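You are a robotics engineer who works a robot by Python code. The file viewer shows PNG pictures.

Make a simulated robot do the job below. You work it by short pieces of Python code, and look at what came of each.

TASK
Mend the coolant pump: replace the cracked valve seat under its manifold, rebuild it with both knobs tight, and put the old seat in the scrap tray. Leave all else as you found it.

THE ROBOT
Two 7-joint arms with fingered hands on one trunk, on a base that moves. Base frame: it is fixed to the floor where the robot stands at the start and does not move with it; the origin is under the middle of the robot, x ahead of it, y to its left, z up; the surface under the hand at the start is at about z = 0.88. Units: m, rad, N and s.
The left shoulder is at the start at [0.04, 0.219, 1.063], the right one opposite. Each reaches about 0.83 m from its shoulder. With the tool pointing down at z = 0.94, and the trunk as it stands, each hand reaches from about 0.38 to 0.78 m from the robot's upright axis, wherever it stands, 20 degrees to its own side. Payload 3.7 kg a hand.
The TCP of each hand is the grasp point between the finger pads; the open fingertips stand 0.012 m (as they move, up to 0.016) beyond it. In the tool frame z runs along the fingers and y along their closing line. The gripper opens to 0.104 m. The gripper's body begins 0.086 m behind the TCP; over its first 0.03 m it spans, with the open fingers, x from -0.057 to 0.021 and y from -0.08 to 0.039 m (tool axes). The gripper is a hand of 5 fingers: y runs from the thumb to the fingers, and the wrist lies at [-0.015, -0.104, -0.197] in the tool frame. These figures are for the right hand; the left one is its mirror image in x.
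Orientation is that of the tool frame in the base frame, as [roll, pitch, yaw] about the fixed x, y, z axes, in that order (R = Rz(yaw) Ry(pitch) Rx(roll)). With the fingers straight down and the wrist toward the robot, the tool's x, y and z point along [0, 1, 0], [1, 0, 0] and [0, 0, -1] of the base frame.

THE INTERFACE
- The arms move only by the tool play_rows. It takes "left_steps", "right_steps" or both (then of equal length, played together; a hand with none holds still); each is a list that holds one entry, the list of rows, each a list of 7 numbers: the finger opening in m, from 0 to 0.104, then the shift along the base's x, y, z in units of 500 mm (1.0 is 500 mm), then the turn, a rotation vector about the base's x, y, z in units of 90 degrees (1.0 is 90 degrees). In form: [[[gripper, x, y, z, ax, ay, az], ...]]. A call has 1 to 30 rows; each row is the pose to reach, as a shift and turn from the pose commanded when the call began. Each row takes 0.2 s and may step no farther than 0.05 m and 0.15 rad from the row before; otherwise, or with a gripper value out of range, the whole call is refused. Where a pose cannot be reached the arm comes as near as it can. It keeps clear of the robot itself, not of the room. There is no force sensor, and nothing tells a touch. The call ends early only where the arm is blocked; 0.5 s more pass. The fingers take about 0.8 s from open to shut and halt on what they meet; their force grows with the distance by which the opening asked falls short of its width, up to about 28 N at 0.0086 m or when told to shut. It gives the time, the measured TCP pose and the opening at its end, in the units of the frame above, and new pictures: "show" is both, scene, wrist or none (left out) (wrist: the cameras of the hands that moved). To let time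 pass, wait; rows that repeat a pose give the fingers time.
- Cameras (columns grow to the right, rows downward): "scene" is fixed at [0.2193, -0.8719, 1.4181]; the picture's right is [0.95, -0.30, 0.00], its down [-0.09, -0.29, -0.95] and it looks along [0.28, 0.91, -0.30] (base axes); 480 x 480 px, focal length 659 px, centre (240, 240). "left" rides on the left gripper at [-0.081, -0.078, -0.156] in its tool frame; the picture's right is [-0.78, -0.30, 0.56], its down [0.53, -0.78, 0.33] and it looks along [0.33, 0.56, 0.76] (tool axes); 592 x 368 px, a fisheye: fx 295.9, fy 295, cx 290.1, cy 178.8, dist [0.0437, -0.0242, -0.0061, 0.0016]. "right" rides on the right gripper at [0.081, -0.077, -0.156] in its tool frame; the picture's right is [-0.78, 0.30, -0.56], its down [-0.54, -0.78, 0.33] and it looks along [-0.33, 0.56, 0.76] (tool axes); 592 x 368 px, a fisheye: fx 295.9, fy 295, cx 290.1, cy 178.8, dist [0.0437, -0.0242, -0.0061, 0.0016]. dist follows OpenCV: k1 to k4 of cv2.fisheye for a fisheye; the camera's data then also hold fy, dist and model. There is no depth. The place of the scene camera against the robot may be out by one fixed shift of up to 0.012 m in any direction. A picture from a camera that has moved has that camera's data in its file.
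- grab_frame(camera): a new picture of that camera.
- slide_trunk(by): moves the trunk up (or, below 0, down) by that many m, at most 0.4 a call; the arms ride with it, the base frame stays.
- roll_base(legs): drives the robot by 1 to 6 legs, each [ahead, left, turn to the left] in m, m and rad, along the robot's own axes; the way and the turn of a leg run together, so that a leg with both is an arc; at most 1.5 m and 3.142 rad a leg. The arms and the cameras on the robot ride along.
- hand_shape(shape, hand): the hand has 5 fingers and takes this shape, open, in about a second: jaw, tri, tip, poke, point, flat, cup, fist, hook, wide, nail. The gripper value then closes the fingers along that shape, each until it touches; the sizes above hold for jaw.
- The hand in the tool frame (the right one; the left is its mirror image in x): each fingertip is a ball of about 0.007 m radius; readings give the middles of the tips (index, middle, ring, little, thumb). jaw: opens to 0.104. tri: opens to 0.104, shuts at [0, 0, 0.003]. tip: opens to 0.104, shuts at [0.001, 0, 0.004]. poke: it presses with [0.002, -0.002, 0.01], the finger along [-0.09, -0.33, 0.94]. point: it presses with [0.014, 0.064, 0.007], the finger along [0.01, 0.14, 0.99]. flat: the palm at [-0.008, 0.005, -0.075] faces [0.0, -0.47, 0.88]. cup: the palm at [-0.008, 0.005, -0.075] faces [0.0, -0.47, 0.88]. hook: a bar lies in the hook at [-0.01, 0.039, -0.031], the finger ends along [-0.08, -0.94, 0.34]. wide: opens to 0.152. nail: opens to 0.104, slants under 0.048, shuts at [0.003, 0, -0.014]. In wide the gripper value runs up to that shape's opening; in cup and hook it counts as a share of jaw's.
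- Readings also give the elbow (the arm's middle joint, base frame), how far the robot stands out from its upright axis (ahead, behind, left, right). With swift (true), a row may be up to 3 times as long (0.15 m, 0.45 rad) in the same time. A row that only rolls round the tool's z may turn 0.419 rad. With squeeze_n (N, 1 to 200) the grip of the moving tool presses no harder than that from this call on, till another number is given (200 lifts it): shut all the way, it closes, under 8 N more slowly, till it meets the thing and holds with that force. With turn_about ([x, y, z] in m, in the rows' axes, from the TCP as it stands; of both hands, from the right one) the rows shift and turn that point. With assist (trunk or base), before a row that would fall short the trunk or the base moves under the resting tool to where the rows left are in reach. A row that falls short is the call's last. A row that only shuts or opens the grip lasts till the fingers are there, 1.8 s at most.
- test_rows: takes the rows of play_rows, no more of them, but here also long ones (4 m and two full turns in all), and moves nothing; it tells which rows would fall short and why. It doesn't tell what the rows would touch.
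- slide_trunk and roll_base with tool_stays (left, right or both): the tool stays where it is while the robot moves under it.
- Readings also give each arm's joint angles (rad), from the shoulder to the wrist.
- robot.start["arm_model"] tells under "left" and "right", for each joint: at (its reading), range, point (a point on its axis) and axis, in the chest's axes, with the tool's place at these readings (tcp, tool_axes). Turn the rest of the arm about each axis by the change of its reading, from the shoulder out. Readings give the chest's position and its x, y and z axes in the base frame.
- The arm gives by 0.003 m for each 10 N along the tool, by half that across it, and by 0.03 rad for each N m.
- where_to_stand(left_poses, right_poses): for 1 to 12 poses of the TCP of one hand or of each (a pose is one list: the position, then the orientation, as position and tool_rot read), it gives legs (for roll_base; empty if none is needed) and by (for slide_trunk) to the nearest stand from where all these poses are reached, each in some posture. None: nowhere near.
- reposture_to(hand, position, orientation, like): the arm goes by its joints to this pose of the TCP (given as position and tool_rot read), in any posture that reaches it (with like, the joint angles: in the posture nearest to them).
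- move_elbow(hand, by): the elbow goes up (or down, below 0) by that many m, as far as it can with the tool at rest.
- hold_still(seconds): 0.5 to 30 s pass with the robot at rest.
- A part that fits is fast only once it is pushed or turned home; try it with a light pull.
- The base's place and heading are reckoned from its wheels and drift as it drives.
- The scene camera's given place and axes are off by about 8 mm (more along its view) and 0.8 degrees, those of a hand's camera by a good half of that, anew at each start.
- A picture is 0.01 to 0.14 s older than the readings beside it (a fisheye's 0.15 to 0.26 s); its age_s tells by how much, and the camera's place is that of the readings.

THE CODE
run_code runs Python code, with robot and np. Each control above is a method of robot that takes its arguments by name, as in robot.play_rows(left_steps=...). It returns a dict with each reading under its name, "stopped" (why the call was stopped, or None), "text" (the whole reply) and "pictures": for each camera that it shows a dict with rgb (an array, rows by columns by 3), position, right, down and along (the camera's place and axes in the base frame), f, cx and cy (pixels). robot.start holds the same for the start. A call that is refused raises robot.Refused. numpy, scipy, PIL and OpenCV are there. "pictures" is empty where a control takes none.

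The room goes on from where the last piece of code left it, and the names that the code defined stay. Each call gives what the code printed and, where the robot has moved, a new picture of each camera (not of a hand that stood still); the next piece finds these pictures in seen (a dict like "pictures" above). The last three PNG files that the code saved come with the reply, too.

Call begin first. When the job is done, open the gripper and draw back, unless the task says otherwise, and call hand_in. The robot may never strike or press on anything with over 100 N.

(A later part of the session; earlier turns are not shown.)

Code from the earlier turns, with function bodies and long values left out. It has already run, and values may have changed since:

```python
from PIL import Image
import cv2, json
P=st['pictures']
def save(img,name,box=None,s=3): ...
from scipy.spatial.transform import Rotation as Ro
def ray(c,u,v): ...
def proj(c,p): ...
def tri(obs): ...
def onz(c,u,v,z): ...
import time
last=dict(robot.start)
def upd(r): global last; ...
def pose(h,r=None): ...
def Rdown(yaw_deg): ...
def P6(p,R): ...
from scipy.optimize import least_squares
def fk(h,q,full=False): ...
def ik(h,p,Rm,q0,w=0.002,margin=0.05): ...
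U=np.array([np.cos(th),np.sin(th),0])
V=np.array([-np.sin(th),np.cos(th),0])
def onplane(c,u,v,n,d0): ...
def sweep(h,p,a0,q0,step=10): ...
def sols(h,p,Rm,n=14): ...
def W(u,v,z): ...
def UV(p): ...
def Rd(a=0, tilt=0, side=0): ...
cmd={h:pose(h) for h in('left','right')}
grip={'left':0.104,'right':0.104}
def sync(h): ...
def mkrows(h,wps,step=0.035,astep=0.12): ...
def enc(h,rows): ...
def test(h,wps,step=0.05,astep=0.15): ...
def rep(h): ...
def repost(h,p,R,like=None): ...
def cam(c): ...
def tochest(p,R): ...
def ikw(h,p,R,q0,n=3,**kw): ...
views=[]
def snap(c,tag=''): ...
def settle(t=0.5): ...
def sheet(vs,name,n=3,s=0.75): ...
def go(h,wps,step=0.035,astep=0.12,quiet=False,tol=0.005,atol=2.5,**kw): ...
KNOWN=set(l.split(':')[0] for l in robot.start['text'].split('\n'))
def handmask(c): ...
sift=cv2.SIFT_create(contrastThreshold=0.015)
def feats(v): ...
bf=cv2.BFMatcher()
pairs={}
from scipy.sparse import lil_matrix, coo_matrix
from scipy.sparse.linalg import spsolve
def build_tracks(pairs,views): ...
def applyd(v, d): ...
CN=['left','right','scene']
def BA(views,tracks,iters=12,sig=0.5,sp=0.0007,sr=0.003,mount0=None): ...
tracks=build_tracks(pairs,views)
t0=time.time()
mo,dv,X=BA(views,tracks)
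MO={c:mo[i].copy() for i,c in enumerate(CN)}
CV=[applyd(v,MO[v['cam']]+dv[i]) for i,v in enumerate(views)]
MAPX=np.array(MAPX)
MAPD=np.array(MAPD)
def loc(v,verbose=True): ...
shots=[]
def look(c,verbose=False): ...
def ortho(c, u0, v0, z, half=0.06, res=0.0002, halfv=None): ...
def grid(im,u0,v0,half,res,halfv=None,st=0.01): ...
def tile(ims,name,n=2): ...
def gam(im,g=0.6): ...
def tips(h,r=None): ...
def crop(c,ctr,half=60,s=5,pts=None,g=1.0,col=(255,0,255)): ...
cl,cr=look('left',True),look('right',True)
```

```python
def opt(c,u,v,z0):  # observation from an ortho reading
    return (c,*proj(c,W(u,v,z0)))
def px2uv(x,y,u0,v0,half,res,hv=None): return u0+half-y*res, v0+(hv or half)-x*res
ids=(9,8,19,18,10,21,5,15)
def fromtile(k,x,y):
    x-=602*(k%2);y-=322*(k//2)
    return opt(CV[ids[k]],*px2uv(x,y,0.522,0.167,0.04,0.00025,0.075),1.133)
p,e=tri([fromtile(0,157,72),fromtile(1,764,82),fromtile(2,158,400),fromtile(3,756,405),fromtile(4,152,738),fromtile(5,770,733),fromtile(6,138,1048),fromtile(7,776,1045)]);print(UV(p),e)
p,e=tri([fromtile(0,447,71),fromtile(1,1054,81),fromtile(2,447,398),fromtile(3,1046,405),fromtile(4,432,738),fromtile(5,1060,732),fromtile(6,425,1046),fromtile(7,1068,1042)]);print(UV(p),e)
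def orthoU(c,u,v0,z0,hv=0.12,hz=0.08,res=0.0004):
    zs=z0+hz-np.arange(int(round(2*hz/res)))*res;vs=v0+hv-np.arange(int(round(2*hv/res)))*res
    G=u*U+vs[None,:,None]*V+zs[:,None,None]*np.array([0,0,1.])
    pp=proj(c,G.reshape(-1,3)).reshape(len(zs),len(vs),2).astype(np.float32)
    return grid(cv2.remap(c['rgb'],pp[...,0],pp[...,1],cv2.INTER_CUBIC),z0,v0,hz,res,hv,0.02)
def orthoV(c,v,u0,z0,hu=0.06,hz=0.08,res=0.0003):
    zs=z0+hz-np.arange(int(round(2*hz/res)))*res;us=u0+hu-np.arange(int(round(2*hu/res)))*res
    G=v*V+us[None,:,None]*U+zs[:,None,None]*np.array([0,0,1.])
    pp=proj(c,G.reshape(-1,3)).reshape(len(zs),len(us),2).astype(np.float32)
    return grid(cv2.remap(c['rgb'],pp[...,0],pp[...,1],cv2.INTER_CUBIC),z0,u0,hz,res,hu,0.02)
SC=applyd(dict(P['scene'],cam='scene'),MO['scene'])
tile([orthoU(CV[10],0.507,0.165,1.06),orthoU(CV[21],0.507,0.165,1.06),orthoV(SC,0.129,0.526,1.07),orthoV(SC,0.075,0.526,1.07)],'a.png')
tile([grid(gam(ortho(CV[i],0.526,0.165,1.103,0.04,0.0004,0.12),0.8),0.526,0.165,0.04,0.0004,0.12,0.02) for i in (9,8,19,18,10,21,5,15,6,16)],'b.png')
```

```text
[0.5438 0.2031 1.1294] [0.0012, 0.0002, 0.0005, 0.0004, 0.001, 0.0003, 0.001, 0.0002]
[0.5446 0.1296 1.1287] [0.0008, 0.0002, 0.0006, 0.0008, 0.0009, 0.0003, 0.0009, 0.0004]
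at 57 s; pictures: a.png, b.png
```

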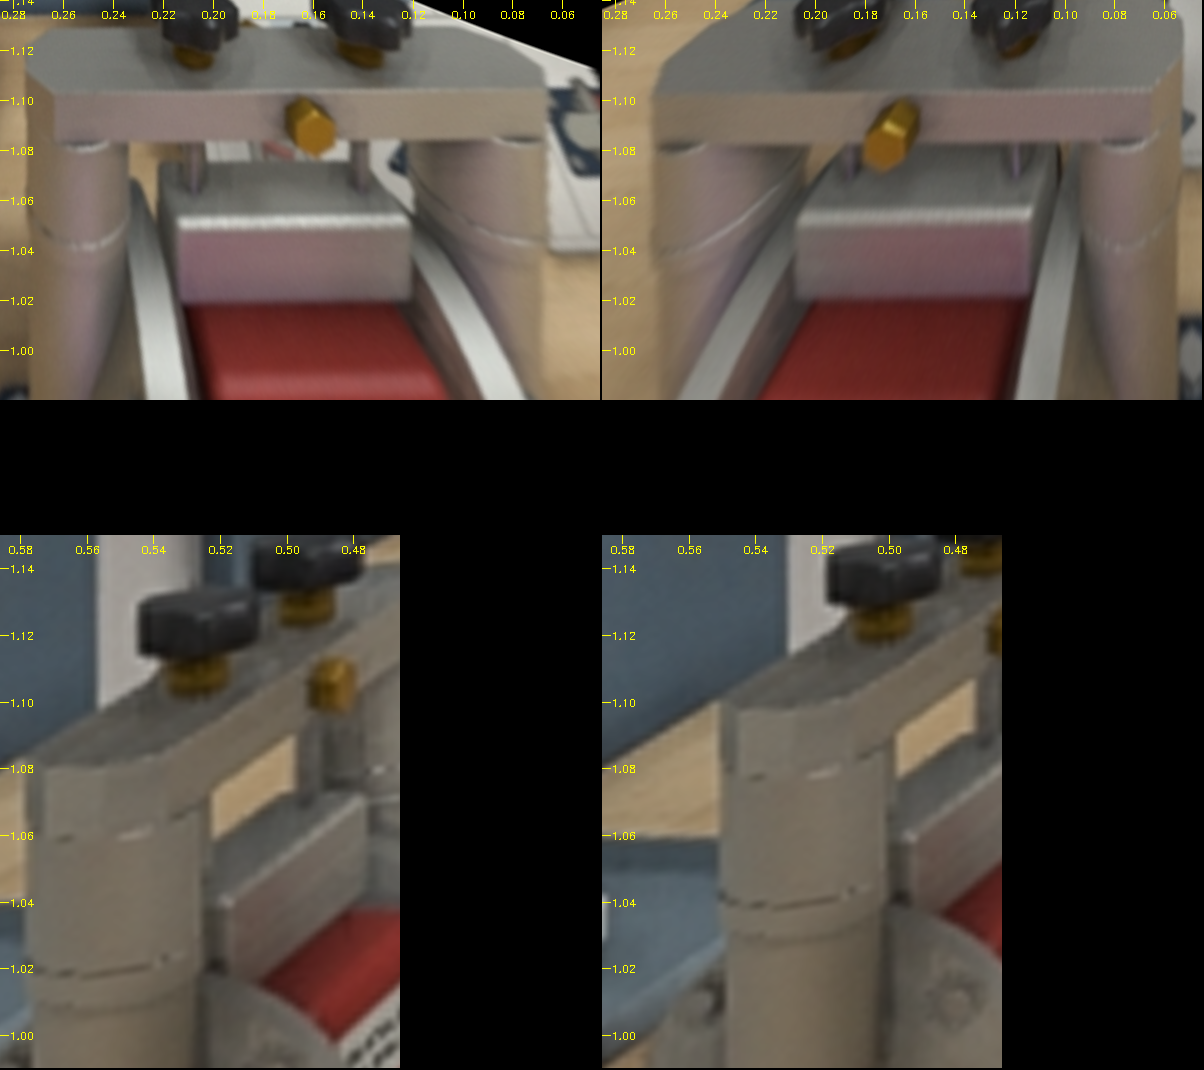

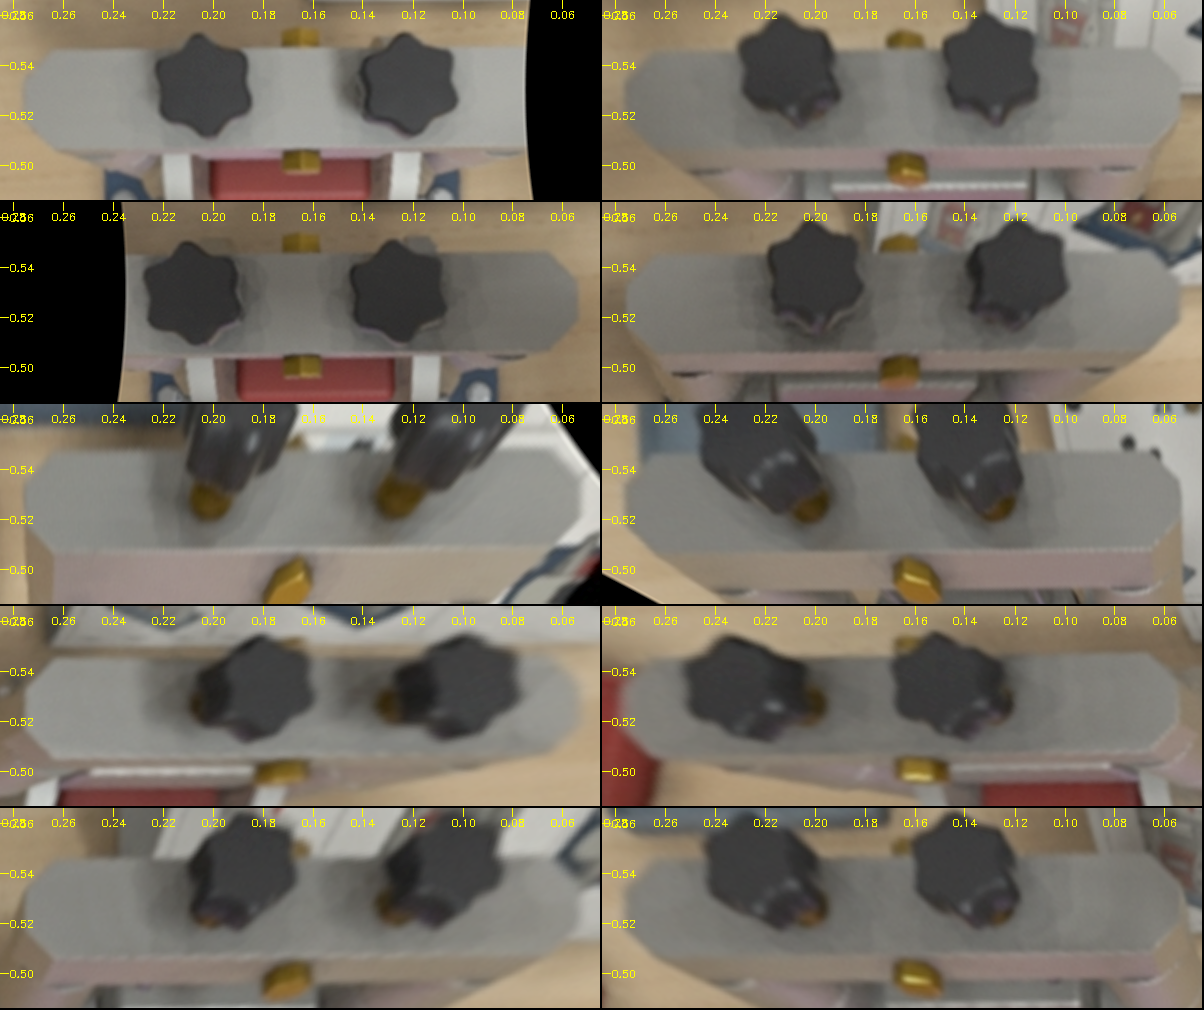

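```python
KNOWN|={"left joints allow a turn about the tool's z of","right joints allow a turn about the tool's z of"}
def shape(h,s):
    r=upd(robot.hand_shape(shape=s,hand=h));grip[h]=min(r[h+'_finger_gap']+0.0004,0.104 if s!='wide' else 0.152);return r
def setg(h,g,n=1,**kw):
    r=go(h,[(None,None,g)]*n,quiet=True,**kw);return last[h+'_finger_gap']
go('left',[(W(0.50,0.42,1.20),Rd(0),None)])
ims=[]
for s in ('tri','tip','nail'):
    shape('left',s)
    for g in (0.07,0.05,0.035,0.02):
        setg('left',g,2);print(s,g,last['left_finger_gap'],(np.array(last['left_fingertips'])*1000).round(0).tolist())
        if g==0.035:
            c=look('left');ims.append(crop(c,(240,220),110,2,tips('left'),0.7))
tile(ims,'a.png',3)
```

```text
left uvz [0.499  0.4218 1.1984] err mm [-1.   1.8 -1.6] rot err deg [ 0.14  0.18 -0.19] gap 0.1037 q [ 2.28  1.04 -1.77  1.94  1.55 -1.43  0.9 ] t 58.8
tri 0.07 0.0711 [[-8.0, 41.0, 4.0], [9.0, 42.0, 4.0], [25.0, -7.0, -56.0], [36.0, -9.0, -62.0], [0.0, -42.0, 3.0]]
tri 0.05 0.0498 [[-9.0, 31.0, 4.0], [9.0, 32.0, 3.0], [25.0, -7.0, -56.0], [36.0, -8.0, -62.0], [-1.0, -33.0, 3.0]]
tri 0.035 0.0343 [[-8.0, 24.0, 3.0], [9.0, 24.0, 3.0], [25.0, -7.0, -55.0], [36.0, -8.0, -62.0], [-0.0, -24.0, 2.0]]
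tri 0.02 0.0212 [[-8.0, 17.0, 4.0], [9.0, 16.0, 2.0], [25.0, -7.0, -55.0], [36.0, -8.0, -62.0], [-0.0, -18.0, 2.0]]
tip 0.07 0.0738 [[0.0, 42.0, 4.0], [9.0, -3.0, -47.0], [25.0, -7.0, -55.0], [36.0, -8.0, -62.0], [0.0, -43.0, 3.0]]
tip 0.05 0.0485 [[0.0, 32.0, 4.0], [8.0, -5.0, -47.0], [25.0, -7.0, -55.0], [37.0, -8.0, -61.0], [-0.0, -33.0, 3.0]]
tip 0.035 0.0338 [[-0.0, 25.0, 4.0], [8.0, -5.0, -47.0], [25.0, -7.0, -55.0], [36.0, -8.0, -62.0], [0.0, -24.0, 3.0]]
tip 0.02 0.0201 [[0.0, 16.0, 5.0], [8.0, -5.0, -47.0], [26.0, -8.0, -56.0], [36.0, -8.0, -62.0], [0.0, -17.0, 3.0]]
nail 0.07 0.0705 [[0.0, 42.0, 3.0], [8.0, -5.0, -47.0], [25.0, -7.0, -56.0], [36.0, -8.0, -62.0], [1.0, -43.0, 3.0]]
nail 0.05 0.0443 [[-0.0, 27.0, -13.0], [10.0, -4.0, -50.0], [25.0, -7.0, -57.0], [36.0, -9.0, -64.0], [-2.0, -28.0, -12.0]]
nail 0.035 0.0351 [[-2.0, 25.0, -14.0], [9.0, -5.0, -47.0], [25.0, -7.0, -55.0], [37.0, -7.0, -62.0], [-2.0, -25.0, -14.0]]
nail 0.02 0.0207 [[-3.0, 17.0, -14.0], [9.0, -4.0, -48.0], [25.0, -7.0, -55.0], [37.0, -8.0, -62.0], [-2.0, -18.0, -15.0]]
at 78 s; pictures: scene, left, a.png
```

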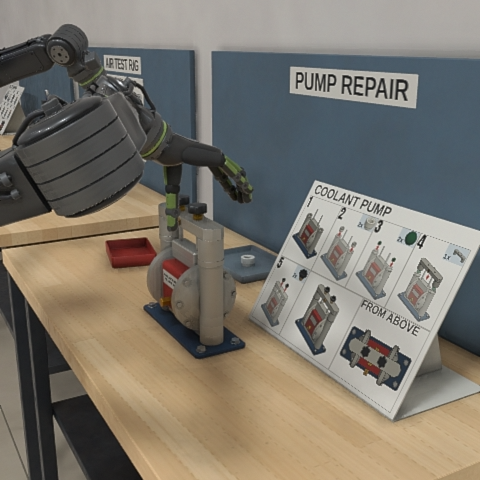

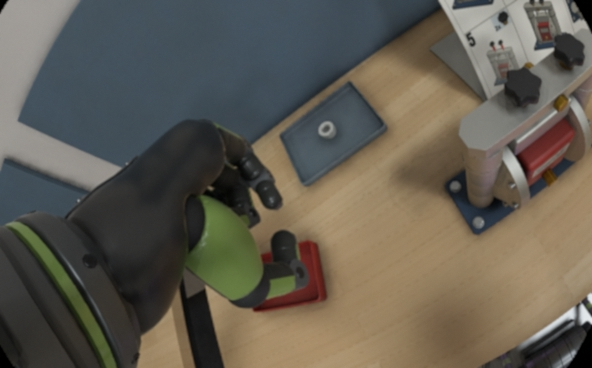

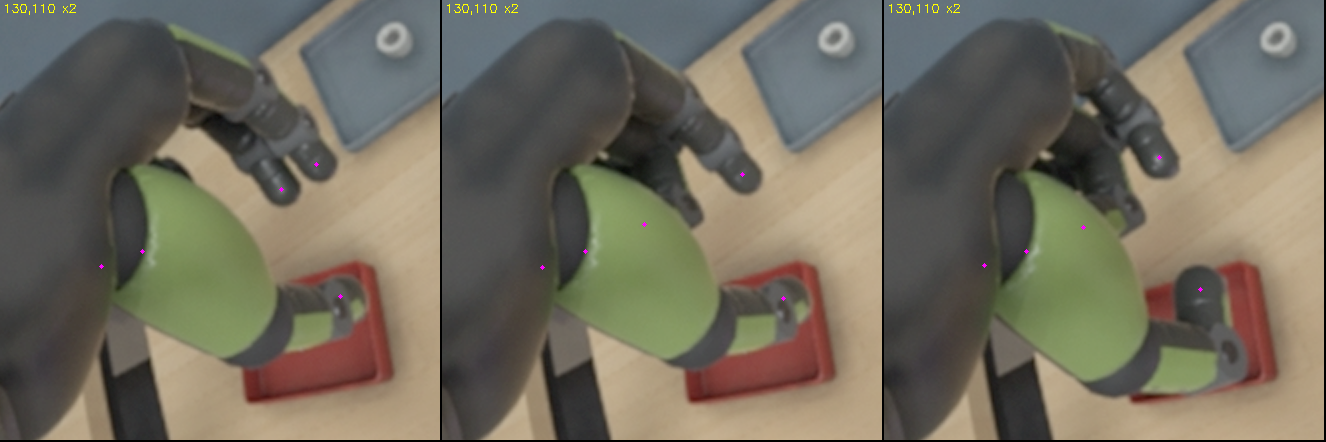

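```python
shape('left','tri');setg('left',0.054,2)
# camera in tool frame (calibrated)
def camtool(h):
    v=dict(robot.grab_frame(camera=h)['pictures'][h]);c=applyd(v,MO[h]);p,R=pose(h)
    return R.inv().apply(c['position']-p),R.inv().apply(np.array([c['right'],c['down'],c['along']])),c
settle()
CT={h:camtool(h) for h in('left','right')}
print(CT['left'][:2],CT['right'][:2])
def vcam(h,p,R):
    t,A,c=CT[h];o=dict(c);o['position']=p+R.apply(t);o['right'],o['down'],o['along']=R.apply(A);return o
XU=np.array([UV(x) for x in X])
card=XU[(XU[:,0]>0.6)&(XU[:,0]<0.85)&(XU[:,1]<0.15)&(XU[:,2]>0.9)&(XU[:,2]<1.2)]
print('card',np.percentile(card,[1,50,99],axis=0));print(np.polyfit(card[:,2],card[:,0],1))
back=XU[XU[:,0]>0.85];print('back',np.percentile(back,[10,50,90],axis=0))
tb=XU[abs(XU[:,2]-0.88)<0.02];print('table',len(tb),np.percentile(tb[:,2],[10,30,50,70,90]))
def handpts(h,fist=True):
    m=1 if h=='right' else -1
    pts=[(m*x,y,z,0.008) for x in(-0.05,0.02) for y in((-0.045,0.035) if fist else(-0.06,0.066)) for z in(-0.12,-0.07,-0.02 if fist else 0.004)]
    pts+=[(m*-0.015,-0.104,-0.197,0.06),(m*0.081,-0.077,-0.156,0.035),(m*-0.015,-0.06,-0.14,0.045)]
    return np.array(pts)
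def boxd(q,lo,hi): return np.linalg.norm(np.maximum(0,np.maximum(np.array(lo)-q,q-np.array(hi))),axis=-1)
def clear(h,p,R,fist=True,pump=True):
    hp=handpts(h,fist);w=p+R.apply(hp[:,:3]);q=np.c_[w@U,w@V,w[:,2]]
    d=[q[:,2]-0.88,0.89-q[:,0]]
    if pump: d+=[boxd(q,(0.5,0.05,0.88),(0.552,0.28,1.135)),boxd(q,(0.455,0.09,0.88),(0.597,0.24,1.04))]
    dc=np.hypot(np.maximum(0,(0.62+(q[:,2]-0.88)*0.5-q[:,0])*0.89),np.maximum(0,np.maximum(q[:,1]-0.16,q[:,2]-1.16)));d.append(dc)
    return (np.min(d,0)-hp[:,3]).min()
def findobs(h,cpos,tgt,q0,n=6):
    out=[];mk=cv2.erode(handmask(h),np.ones((61,61),np.uint8))
    for a in range(-60,141,10):
        for t in range(0,81,10):
            for s in range(-50,51,10):
                R=Rd(a*(1 if h=='right' else -1),t,s);p=cpos-R.apply(CT[h][0]);pp=proj(vcam(h,p,R),tgt)
                if (pp.min(0)<35).any() or pp[:,0].max()>555 or pp[:,1].max()>335: continue
                if min(mk[int(y),int(x)] for x,y in pp)==0: continue
                cl=clear(h,p,R)
                if cl>0.035: out.append((a,t,s,cl,p,R,pp))
    out.sort(key=lambda o:abs(o[2])+abs(o[1]-30)*0.7)
    res=[]
    for o in out[:40]:
        q,e=ikw(h,o[4],o[5],q0,2,margin=0.15)
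        if e<0.002: res.append(o+(q,));print(o[:3],round(o[3],3),UV(o[4]),o[6].round(0).tolist(),q.round(2))
        if len(res)>=n:break
    return res
tg=np.array([W(0.526,0.2,1.13),W(0.526,0.128,1.12),W(0.526,0.25,1.05),W(0.526,0.08,1.05)])
for cp in [(0.45,-0.07,1.16),(0.40,-0.03,1.16)]:
    print(cp);res=findobs('right',W(*cp),tg,last['right_joint angles'])
```

```text
(array([-0.084 , -0.0851, -0.1604]), array([[-0.7815, -0.2979,  0.5481],
       [ 0.5303, -0.78  ,  0.3322],
       [ 0.3285,  0.5503,  0.7676]])) (array([ 0.0761, -0.0709, -0.1515]), array([[-0.7772,  0.3014, -0.5524],
       [-0.5378, -0.7738,  0.3345],
       [-0.3267,  0.5571,  0.7635]]))
card [[ 0.6574 -0.2493  0.9167]
 [ 0.7308 -0.0255  1.041 ]
 [ 0.8024  0.1362  1.143 ]]
[0.573  0.1333]
back [[0.9123 0.0702 1.2591]
 [0.9147 0.1871 1.3149]
 [0.9162 0.3813 1.3428]]
table 56 [0.8767 0.8836 0.8878 0.891  0.8973]
(0.45, -0.07, 1.16)
(50, 50, 0) 0.052 [0.6122 0.0049 1.1169] [[95.0, 62.0], [105.0, 99.0], [50.0, 119.0], [74.0, 226.0]] [ 1.8   1.06 -2.    1.72  0.7   0.31  0.91]
(40, 50, 10) 0.056 [0.6115 0.002  1.1099] [[79.0, 74.0], [93.0, 109.0], [40.0, 137.0], [77.0, 239.0]] [ 1.74  1.08 -1.95  1.73  0.78  0.28  0.92]
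(60, 50, -10) 0.05 [0.6125 0.0091 1.1269] [[110.0, 58.0], [115.0, 95.0], [58.0, 108.0], [69.0, 217.0]] [ 1.84  1.04 -2.01  1.71  0.65  0.34  0.87]
(30, 40, 20) 0.057 [ 0.6006 -0.0057  1.0766] [[77.0, 54.0], [97.0, 85.0], [50.0, 122.0], [102.0, 214.0]] [ 1.88  1.06 -2.15  1.76  0.77  0.22  1.12]
(20, 30, 30) 0.058 [ 0.5838 -0.0108  1.0489] [[62.0, 51.0], [89.0, 76.0], [50.0, 124.0], [121.0, 200.0]] [ 1.97  1.05 -2.31  1.8   0.84  0.17  1.27]
(40, 50, 20) 0.035 [0.5964 0.0272 1.1061] [[111.0, 109.0], [129.0, 142.0], [79.0, 172.0], [124.0, 269.0]] [ 1.77  1.01 -2.03  1.68  0.72  0.45  1.09]
(0.4, -0.03, 1.16)
at 81 s; pictures: scene, left
```

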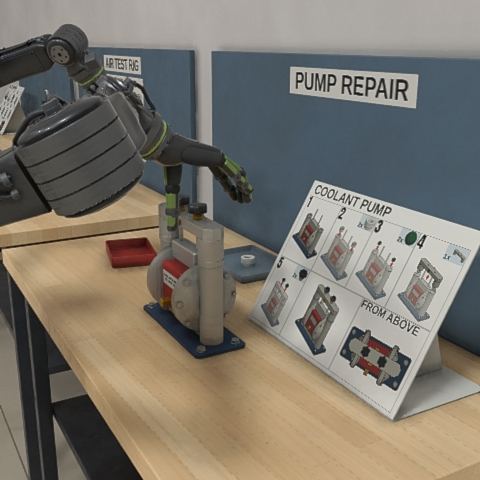

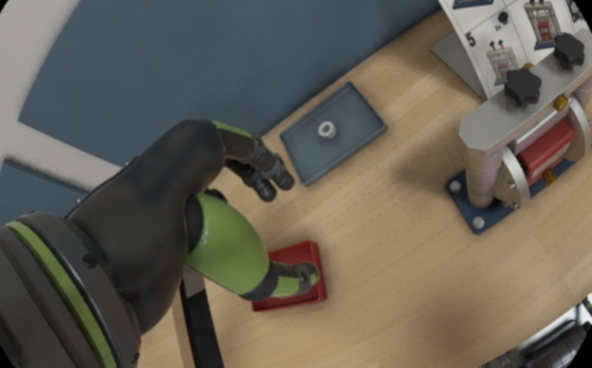

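```python
shape('right','fist')
OBS=(W(0.60,-0.005,1.115),Rd(50,50,0))
print(clear('right',*OBS))
wp=[(W(0.56,-0.06,1.17),Rd(35,35,0),None),(OBS[0],OBS[1],None)]
print(test('right',wp))
go('right',wp)
KL=np.array([0.5258,0.2013]);KR=np.array([0.5262,0.1285])
go('left',[(W(*KL,1.19),Rd(-25),None)]);settle()
cl,cr=look('left',True),look('right',True)
```

```text
0.04786128631976104
every row is in reach
right fingertips at the last pose, as now bent (base frame): [[0.563, 0.076, 1.144], [0.577, 0.068, 1.142], [0.587, 0.056, 1.144], [0.596, 0.047, 1.147], [0.57, 0.12, 1.144]]
right uvz [ 0.5997 -0.006   1.1166] err mm [-0.3 -1.   1.6] rot err deg [-0.04 -0.18 -0.11] gap 0.0003 q [ 1.13  1.11 -1.13  1.76  2.54 -0.31 -1.15] t 85.1
left uvz [0.5247 0.2028 1.1898] err mm [-1.1  1.5 -0.2] rot err deg [0.13 0.06 0.  ] gap 0.0529 q [ 2.13  0.52 -1.67  1.74  1.6  -1.22  0.84] t 87.6
loc left 276 med 0.22 [-0.4  0.5  0.9 -4.2 -0.1  0. ]
loc right 96 med 0.49 [-0.8 -0.8  0.1  2.5  1.2  2.7]
at 88 s; pictures: scene, right, left
```

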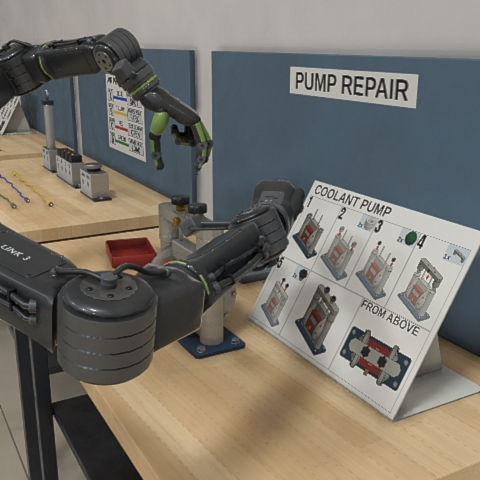

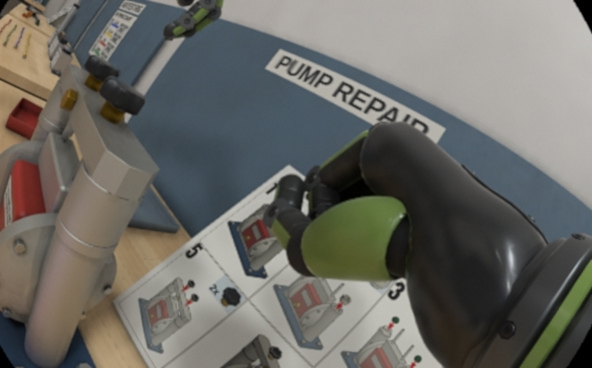

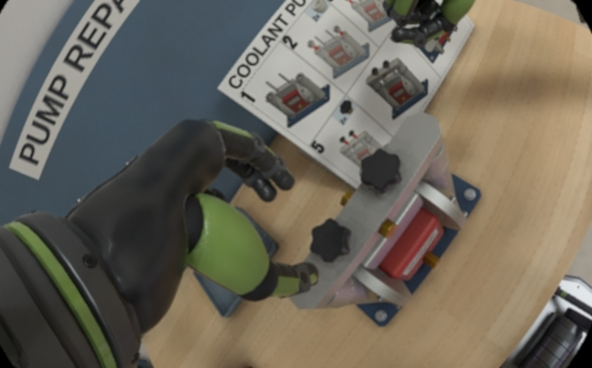

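```python
def shiftcmd(h,duv,drot=None):
    p,R=cmd[h];cmd[h]=(p+W(*duv),R if drot is None else Ro.from_rotvec(drot)*R)
shiftcmd('left',(-0.0013,0.0017,-0.001))
def errs(h):
    p,R=pose(h);pc,Rc=cmd[h];return np.r_[UV(p-pc)*1000,np.degrees((R*Rc.inv()).as_rotvec())]
E=[]
for a in (-85,-55,-25,5,35,65,35,-25,-85):
    ok=go('left',[(W(*KL,1.18),Rd(a),None)],astep=0.3,quiet=True)
    E.append(errs('left'));print(a,E[-1].round(2),np.round(last['left_joint angles'],2),UV(last['left_elbow']))
    if not ok:break
print(np.mean(E,0),np.std(E,0))
```

```text
Traceback (most recent call last):
  File "code20", line 9, in <module>
    ok=go('left',[(W(*KL,1.18),Rd(a),None)],astep=0.3,quiet=True)
  File "code12", line 6, in go
    r=upd(robot.play_rows(**{h+'_steps':enc(h,ch)},**kw))
          ~~~~~~~~~~~~~~~^^^^^^^^^^^^^^^^^^^^^^^^^^^^^^^
Refused: row 1 steps farther than a row can; nothing moved
at 88 s; pictures: scene
```

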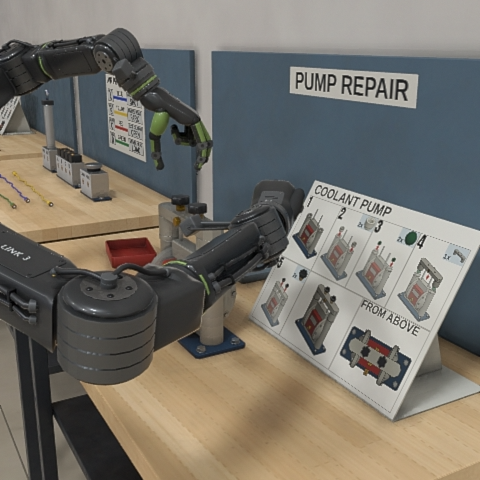

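```python
E=[]
for a in (-85,-55,-25,5,35,65,35,-25,-85):
    ok=go('left',[(W(*KL,1.18),Rd(a),None)],astep=0.14,quiet=True)
    E.append(errs('left'));print(a,E[-1].round(2),np.round(last['left_joint angles'],2),UV(last['left_elbow']))
    if not ok:break
print(np.mean(E,0),np.std(E,0))
```

```text
-85 [ 1.31 -0.15  2.   -0.32  0.15 -0.1 ] [ 1.84  0.5  -1.4   1.38  2.09 -1.34 -0.53] [0.3495 0.5174 1.2803]
-55 [ 1.49 -0.29  2.5  -0.1  -0.35 -0.19] [ 1.98  0.58 -1.57  1.63  1.84 -1.12  0.14] [0.3273 0.5411 1.3159]
-25 [ 0.96 -0.39  1.9  -0.15 -0.12 -0.17] [ 2.13  0.52 -1.71  1.75  1.6  -1.17  0.86] [0.316  0.5285 1.3523]
5 [ 1.11 -0.62  1.7  -0.01  0.03  0.2 ] [ 2.23  0.37 -1.81  1.73  1.54 -1.4   1.43] [0.313  0.4848 1.3839]
35 [ 2.15 -1.03  0.8   0.17  0.23 -0.01] [ 2.26  0.19 -1.87  1.56  1.63 -1.65  1.85] [0.3173 0.4248 1.3989]
65 [-0.89  0.08  1.4   0.11  0.33  0.07] [ 2.24  0.02 -1.93  1.3   1.8  -1.88  2.2 ] [0.3263 0.3703 1.3952]
35 [ 0.78  0.26  1.6   0.35  0.06 -0.18] [ 2.26  0.19 -1.87  1.57  1.63 -1.65  1.86] [0.3189 0.4272 1.4022]
-25 [-0.48  1.12  0.6  -0.08 -0.31 -0.23] [ 2.13  0.53 -1.71  1.76  1.59 -1.18  0.86] [0.3144 0.5301 1.35  ]
-85 [ 0.66 -0.33  0.9  -0.09 -0.03 -0.5 ] [ 1.85  0.5  -1.42  1.38  2.1  -1.33 -0.54] [0.3499 0.5187 1.2838]
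[ 0.7878 -0.1506  1.4889 -0.0112 -0.0004 -0.1227] [0.8936 0.5718 0.5896 0.1849 0.2159 0.1882]
at 102 s; pictures: scene, left
```

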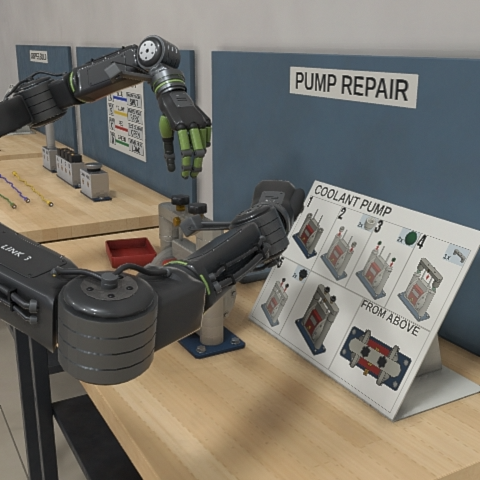

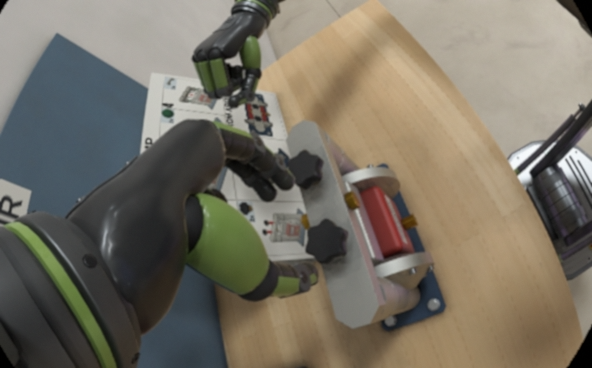

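```python
shiftcmd('left',(0.0008,-0.00015,0.0015),np.radians([0,0,-0.12]))
ZK=1.1245
go('left',[(W(*KL,1.15),Rd(-85),0.048)]);go('left',[(W(*KL,ZK),None,None)],step=0.008);settle()
def knobpts(K,z=1.129,a0=5):
    a=np.radians(np.arange(0,360,10));r=0.0165+0.0015*np.cos(6*(a-np.radians(a0)))
    return np.array([W(K[0]+ri*np.cos(t),K[1]+ri*np.sin(t),z) for t,ri in zip(a,r)])
def both(ctr,pts=None,name='a.png',hl=70,hr=50,g=0.7,scene=True):
    cl,cr=look('left'),look('right');ims=[crop(cl,proj(cl,ctr),hl,int(600/2/hl),pts,g),crop(cr,proj(cr,ctr),hr,int(600/2/hr),pts,g)]
    if scene:
        cs=look('scene');ims.append(crop(cs,proj(cs,ctr),30,8,pts,g))
    tile(ims,name,len(ims));return cl,cr
cl,cr=both(W(*KL,1.122),knobpts(KL))
```

```text
left uvz [0.5256 0.2025 1.1488] err mm [-0.2  1.2 -1.2] rot err deg [ 0.16 -0.01 -0.21] gap 0.0451 q [ 1.79  0.52 -1.44  1.44  2.06 -1.28 -0.54] t 102.3
left uvz [0.5241 0.2018 1.1235] err mm [-1.7  0.5 -1. ] rot err deg [ 0.13  0.1  -0.16] gap 0.0477 q [ 1.75  0.54 -1.47  1.48  2.04 -1.22 -0.55] t 103.5
at 104 s; pictures: scene, left, a.png
```

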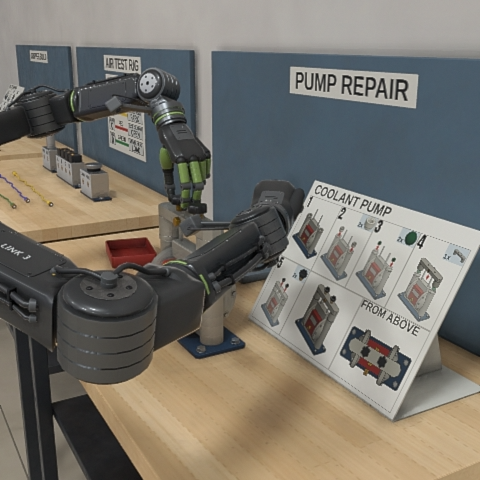

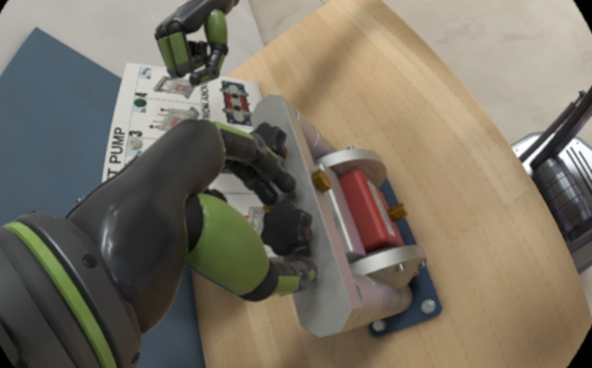

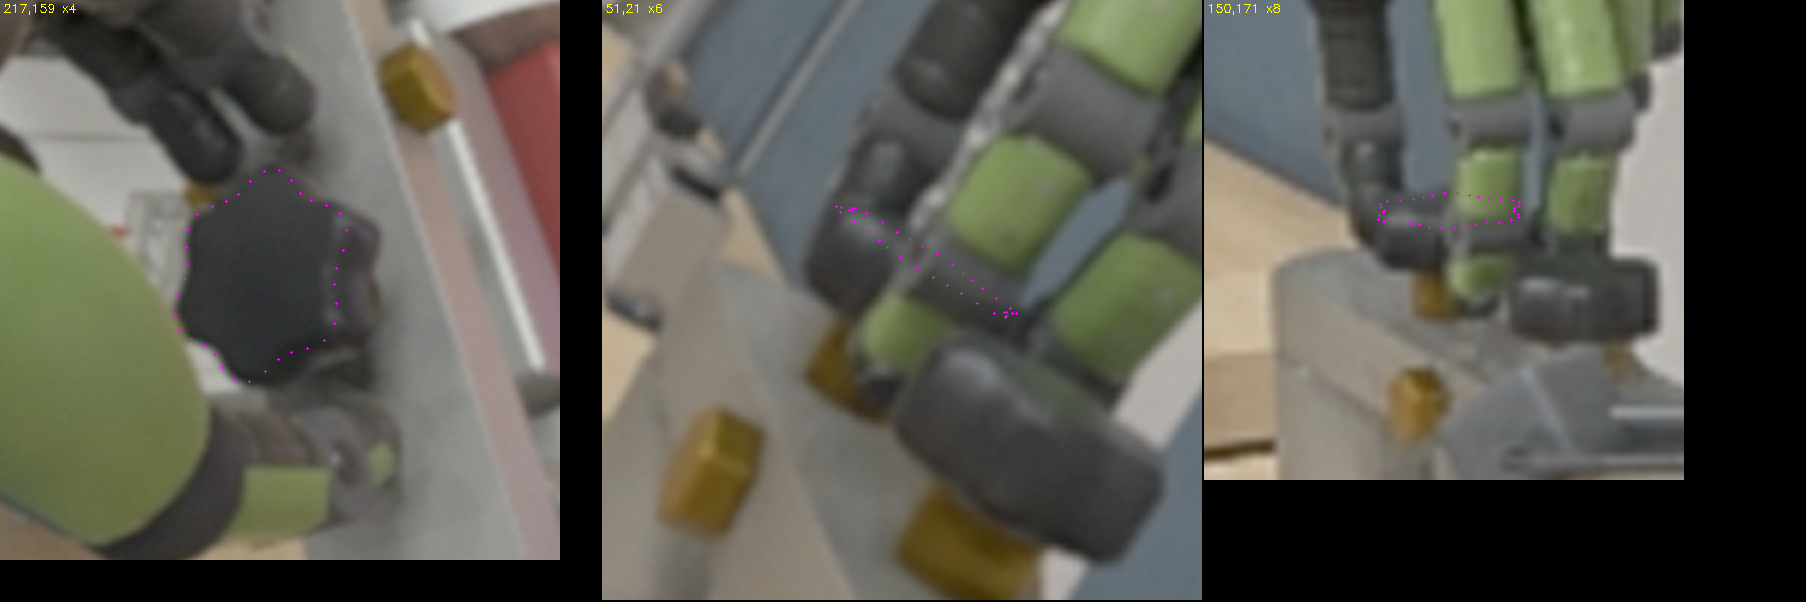

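```python
def ft(h='left'): return (np.array(last[h+'_fingertips'])[[0,1,4]]*1000).round(1).tolist()
print(setg('left',0.0,2),ft());rep('left')
c0=look('left')
go('left',[(None,Rd(-55),None)],astep=0.08,atol=6);print(ft());settle()
c1=look('left')
tile([grid(gam(ortho(c,*KL,1.129,0.04,0.0002),0.6),*KL,0.04,0.0002) for c in (c0,c1)],'a.png')
```

```text
0.0224 [[-9.1, 17.7, 4.4], [9.0, 17.5, 4.3], [-1.8, -21.2, 2.8]]
left uvz [0.5239 0.2018 1.1236] err mm [-1.9  0.5 -0.9] rot err deg [ 0.13  0.1  -0.21] gap 0.0224 q [ 1.75  0.54 -1.47  1.48  2.04 -1.22 -0.55] t 105.9
left uvz [0.5245 0.2014 1.124 ] err mm [-1.3  0.1 -0.5] rot err deg [ 0.02 -0.06 -0.19] gap 0.0221 q [ 1.9   0.61 -1.62  1.72  1.74 -1.02  0.18] t 107.7
[[-9.2, 17.7, 4.6], [7.5, 18.6, 4.5], [-1.8, -21.2, 2.8]]
at 108 s; pictures: scene, left, a.png
```

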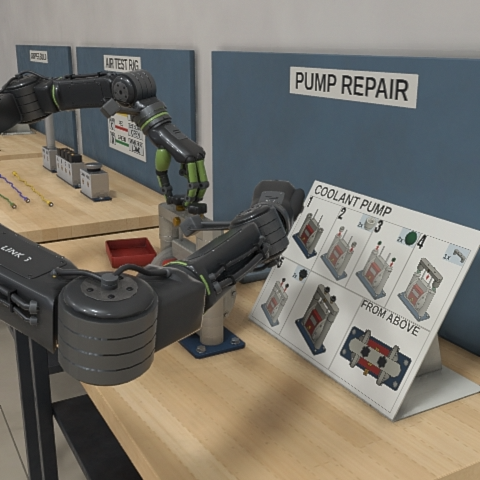

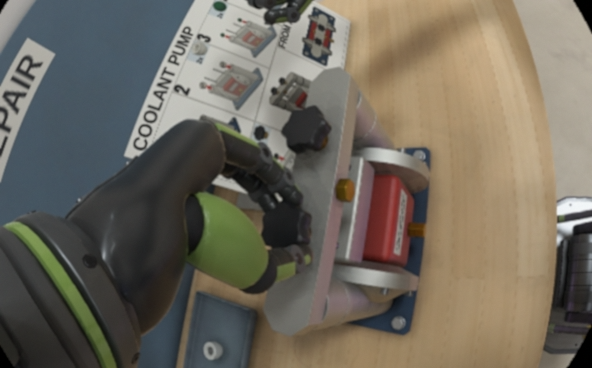

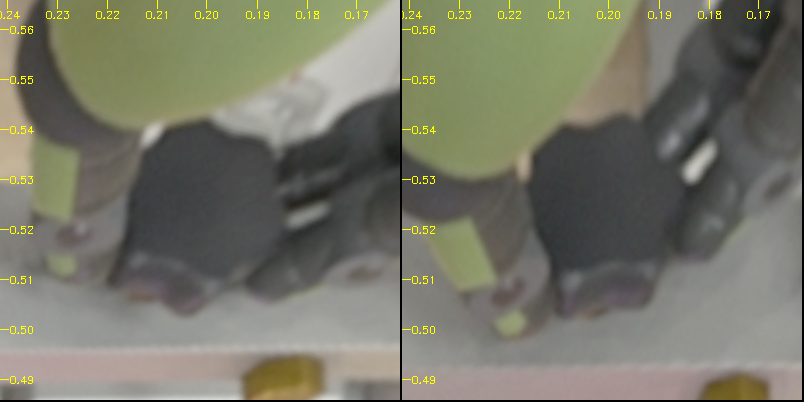

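```python
def side(c,K,z0=1.12,h=0.03,res=0.00015,g=0.65,hz=None):
    # plane through the axis at K facing the camera; heights true on that plane
    ctr=W(K[0],K[1],0);d=ctr-c['position'];d[2]=0;d/=np.linalg.norm(d);rt=np.array([d[1],-d[0],0]);hz=hz or h
    zs=z0+hz-np.arange(int(round(2*hz/res)))*res;ss=-h+np.arange(int(round(2*h/res)))*res
    G=ctr+ss[None,:,None]*rt+zs[:,None,None]*np.array([0,0,1.])
    pp=proj(c,G.reshape(-1,3)).reshape(len(zs),len(ss),2).astype(np.float32)
    im=gam(cv2.remap(c['rgb'],pp[...,0],pp[...,1],cv2.INTER_CUBIC),g)
    for z in np.arange(np.ceil((z0-hz)/0.005),(z0+hz)/0.005)*0.005:
        y=int(round((z0+hz-z)/res));cv2.line(im,(0,y),(8,y),(255,255,0),1);cv2.putText(im,'%.3f'%z,(9,y+4),0,0.35,(255,255,0),1)
    for y in range(0,im.shape[0],12): im[y:y+2,im.shape[1]//2]=(255,0,255)
    return im
R0=cr
go('left',[(None,Rd(35),None)],astep=0.1,atol=6);print(ft());settle()
R1=look('right')
tile([side(R0,KL),side(R1,KL)],'a.png')
```

```text
left uvz [0.528  0.2007 1.1232] err mm [ 2.2 -0.6 -1.3] rot err deg [ 0.31 -0.06 -0.01] gap 0.0214 q [ 2.13  0.21 -1.85  1.66  1.5  -1.65  1.97] t 111.6
[[-9.1, 17.0, 3.6], [10.2, 19.3, 4.1], [-1.9, -20.3, 2.3]]
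at 112 s; pictures: scene, left, a.png
```

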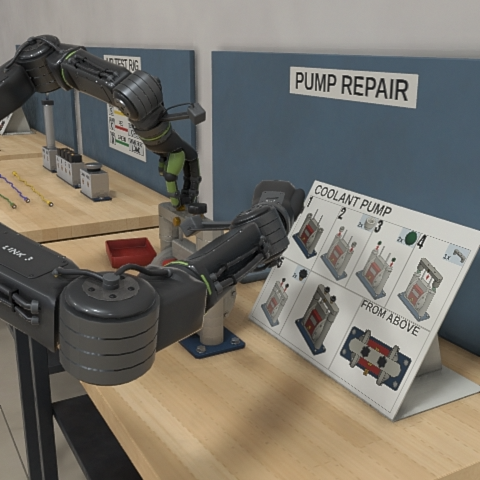

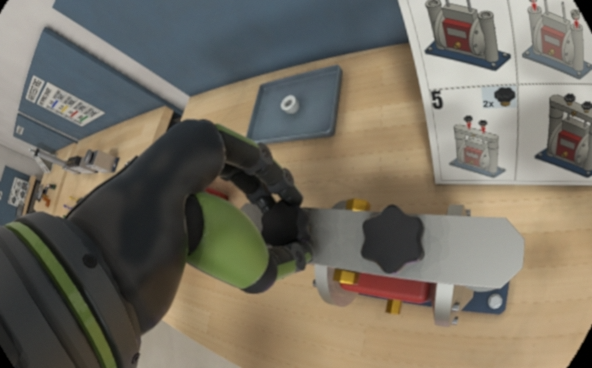

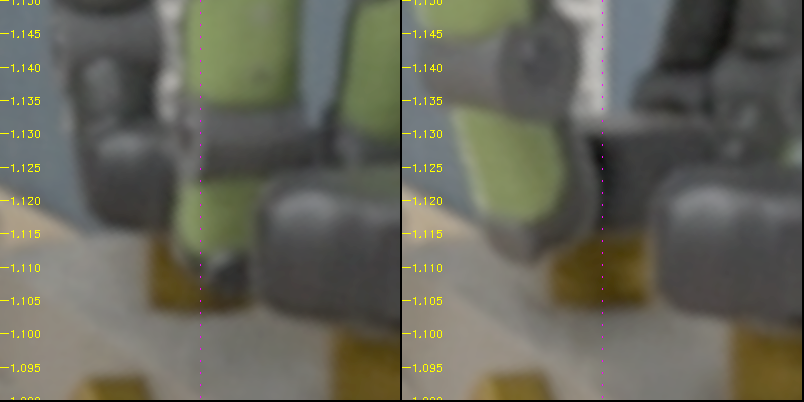

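```python
def regrip(K,z,a0,g=0.048):
    setg('left',g,2)
    go('left',[(W(*K,z),Rd(a0),None)],astep=0.14,quiet=True)
    return setg('left',0.0,2)
def stroke(K,z,a0=-85,a1=35,dz=0.0006):
    g=regrip(K,z,a0)
    ok=go('left',[(W(*K,z+dz),Rd(a1),None)],astep=0.11,atol=6,quiet=True)
    print('gap',g,last['left_finger_gap'],errs('left').round(1),ft());return ok
def pull(K,z,d=0.003):
    a=look('right');go('left',[(W(*K,z+d),None,None)]*2,quiet=True);e=errs('left');f=ft();b=look('right');go('left',[(W(*K,z),None,None)],quiet=True)
    print(' pull',e.round(1),f);return a,b
zk=ZK+0.0006;ims=[]
for i in range(2):
    stroke(KL,zk);zk+=0.0006
    a,b=pull(KL,zk);ims+=[side(a,KL),side(b,KL)]
tile(ims,'a.png',4)
```

```text
gap 0.0267 0.0225 [ 0.5  0.  -0.9  0.4 -0.3  0.3] [[-9.0, 18.4, 2.4], [8.1, 19.1, 3.3], [1.1, -21.6, 2.0]]
 pull [ 0.5  0.1 -3.7  0.4 -0.1  0.3] [[-9.0, 18.4, 2.4], [8.1, 19.1, 3.3], [1.1, -21.6, 2.0]]
gap 0.0251 0.0227 [ 1.7 -1.2 -1.2  0.2 -0.3  0.3] [[-8.3, 16.3, 3.2], [10.0, 18.9, 3.9], [-0.1, -20.2, 1.8]]
 pull [ 1.8 -1.2 -4.   0.  -0.1  0.2] [[-8.3, 16.3, 3.2], [10.0, 18.9, 3.9], [-0.1, -20.2, 1.8]]
at 137 s; pictures: scene, a.png
```

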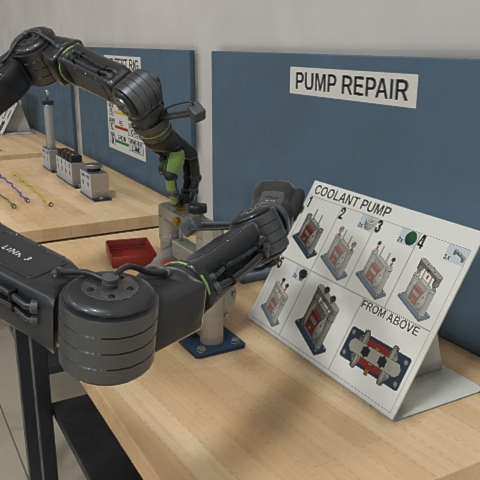

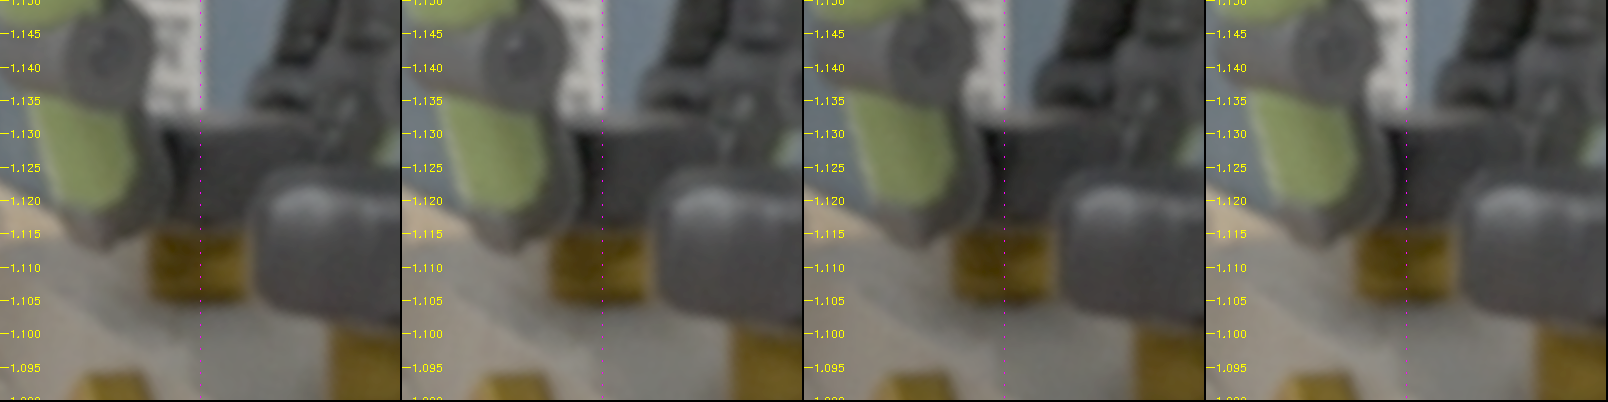

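```python
def pulltest(K,z,d=0.003):
    z0=pose('left')[0][2];go('left',[(W(*K,z+d),None,None)]*2,quiet=True,tol=0.007);dz=pose('left')[0][2]-z0
    if dz<0.0018: go('left',[(W(*K,z),None,None)],quiet=True)
    return dz
nL=3;ims=[];zk=ZK+0.0013
for i in range(4):
    ok=stroke(KL,zk,dz=0.0004);zk+=0.0004;nL+=1
    dz=pulltest(KL,zk);print(nL,'rise',round(dz*1000,1));ims.append(side(look('right'),KL))
    if dz>0.0018 or not ok: break
tile(ims,'a.png',4)
```

```text
gap 0.0209 0.0201 [ 1.1  1.1  0.2  0.3 -0.5  0. ] [[-9.5, 18.4, 4.4], [9.3, 19.7, 3.9], [-0.5, -20.3, 2.7]]
4 rise 0.4
gap 0.0242 0.0204 [ 1.6 -0.9 -0.2  0.5 -0.4  0.2] [[-9.7, 17.0, 4.5], [11.4, 17.5, 3.6], [-0.9, -20.8, 3.3]]
5 rise 0.4
gap 0.0242 0.0203 [ 1.8  0.3 -0.7  0.3 -0.5  0.1] [[-8.9, 17.6, 4.2], [12.1, 18.0, 3.6], [-0.5, -21.8, 2.8]]
6 rise 0.3
gap 0.0251 0.0207 [ 1.9  0.4  1.2  0.4 -0.5  0.2] [[-10.4, 17.2, 4.2], [8.5, 18.3, 4.0], [-1.1, -21.0, 3.0]]
7 rise -1.3
at 186 s; pictures: scene, a.png
```

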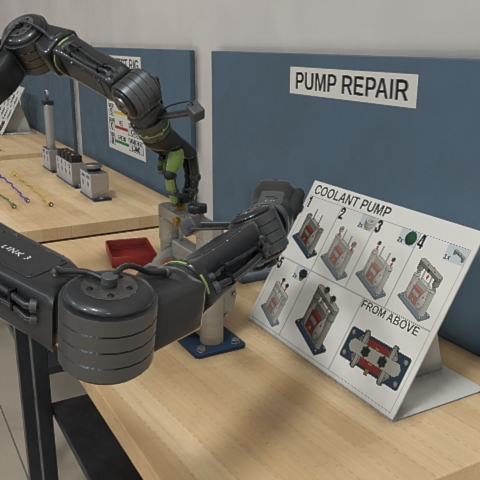

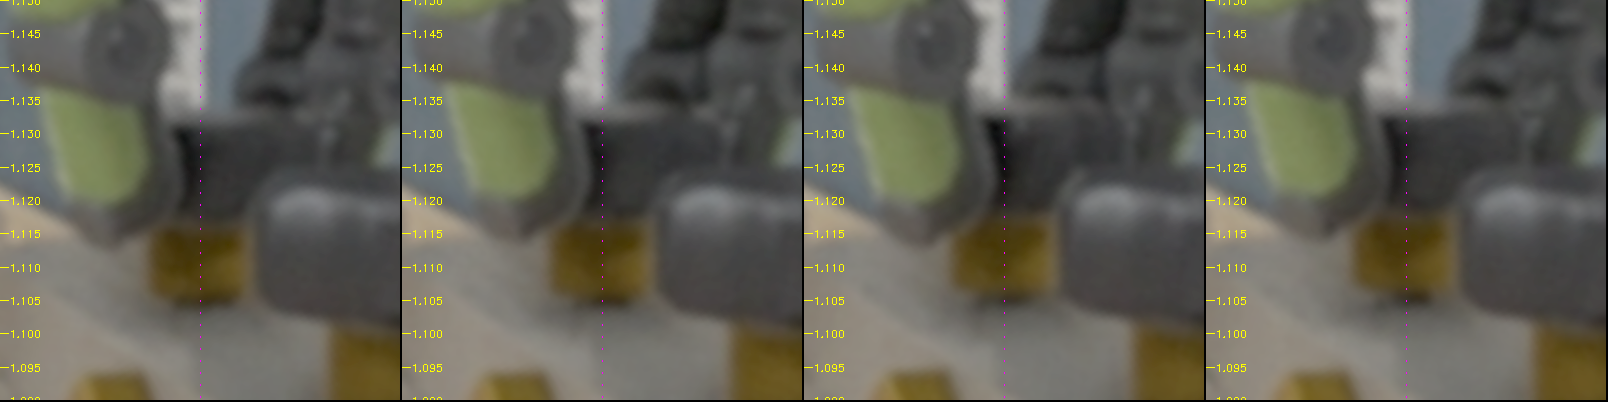

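```python
ims=[]
for i in range(4):
    ok=stroke(KL,zk,dz=0.0004);zk+=0.0004;nL+=1
    dz=pulltest(KL,zk);print(nL,'rise',round(dz*1000,1));ims.append(side(look('right'),KL))
    if dz>0.0018 or not ok: break
tile(ims,'a.png',4)
```

```text
gap 0.0233 0.0218 [ 1.1 -0.7  0.5  0.1 -0.1  0.2] [[-10.0, 17.0, 3.3], [11.3, 17.2, 2.9], [-1.6, -19.8, 2.7]]
8 rise 0.3
gap 0.0248 0.0217 [ 1.9  0.1 -0.1  0.3 -0.3  0.5] [[-9.0, 17.7, 3.1], [7.8, 17.9, 3.4], [-1.0, -21.5, 3.2]]
9 rise 0.3
gap 0.0231 0.0207 [ 1.6  0.4 -0.5  0.3 -0.5 -0.1] [[-9.6, 17.4, 4.8], [8.7, 18.3, 3.6], [-1.2, -21.0, 3.3]]
10 rise 0.2
gap 0.0253 0.0213 [ 1.5  0.4 -2.1  0.2 -0.5 -0.2] [[-9.8, 17.9, 3.2], [9.2, 18.6, 4.3], [0.1, -20.9, 1.8]]
11 rise 0.3
at 236 s; pictures: scene, a.png
```

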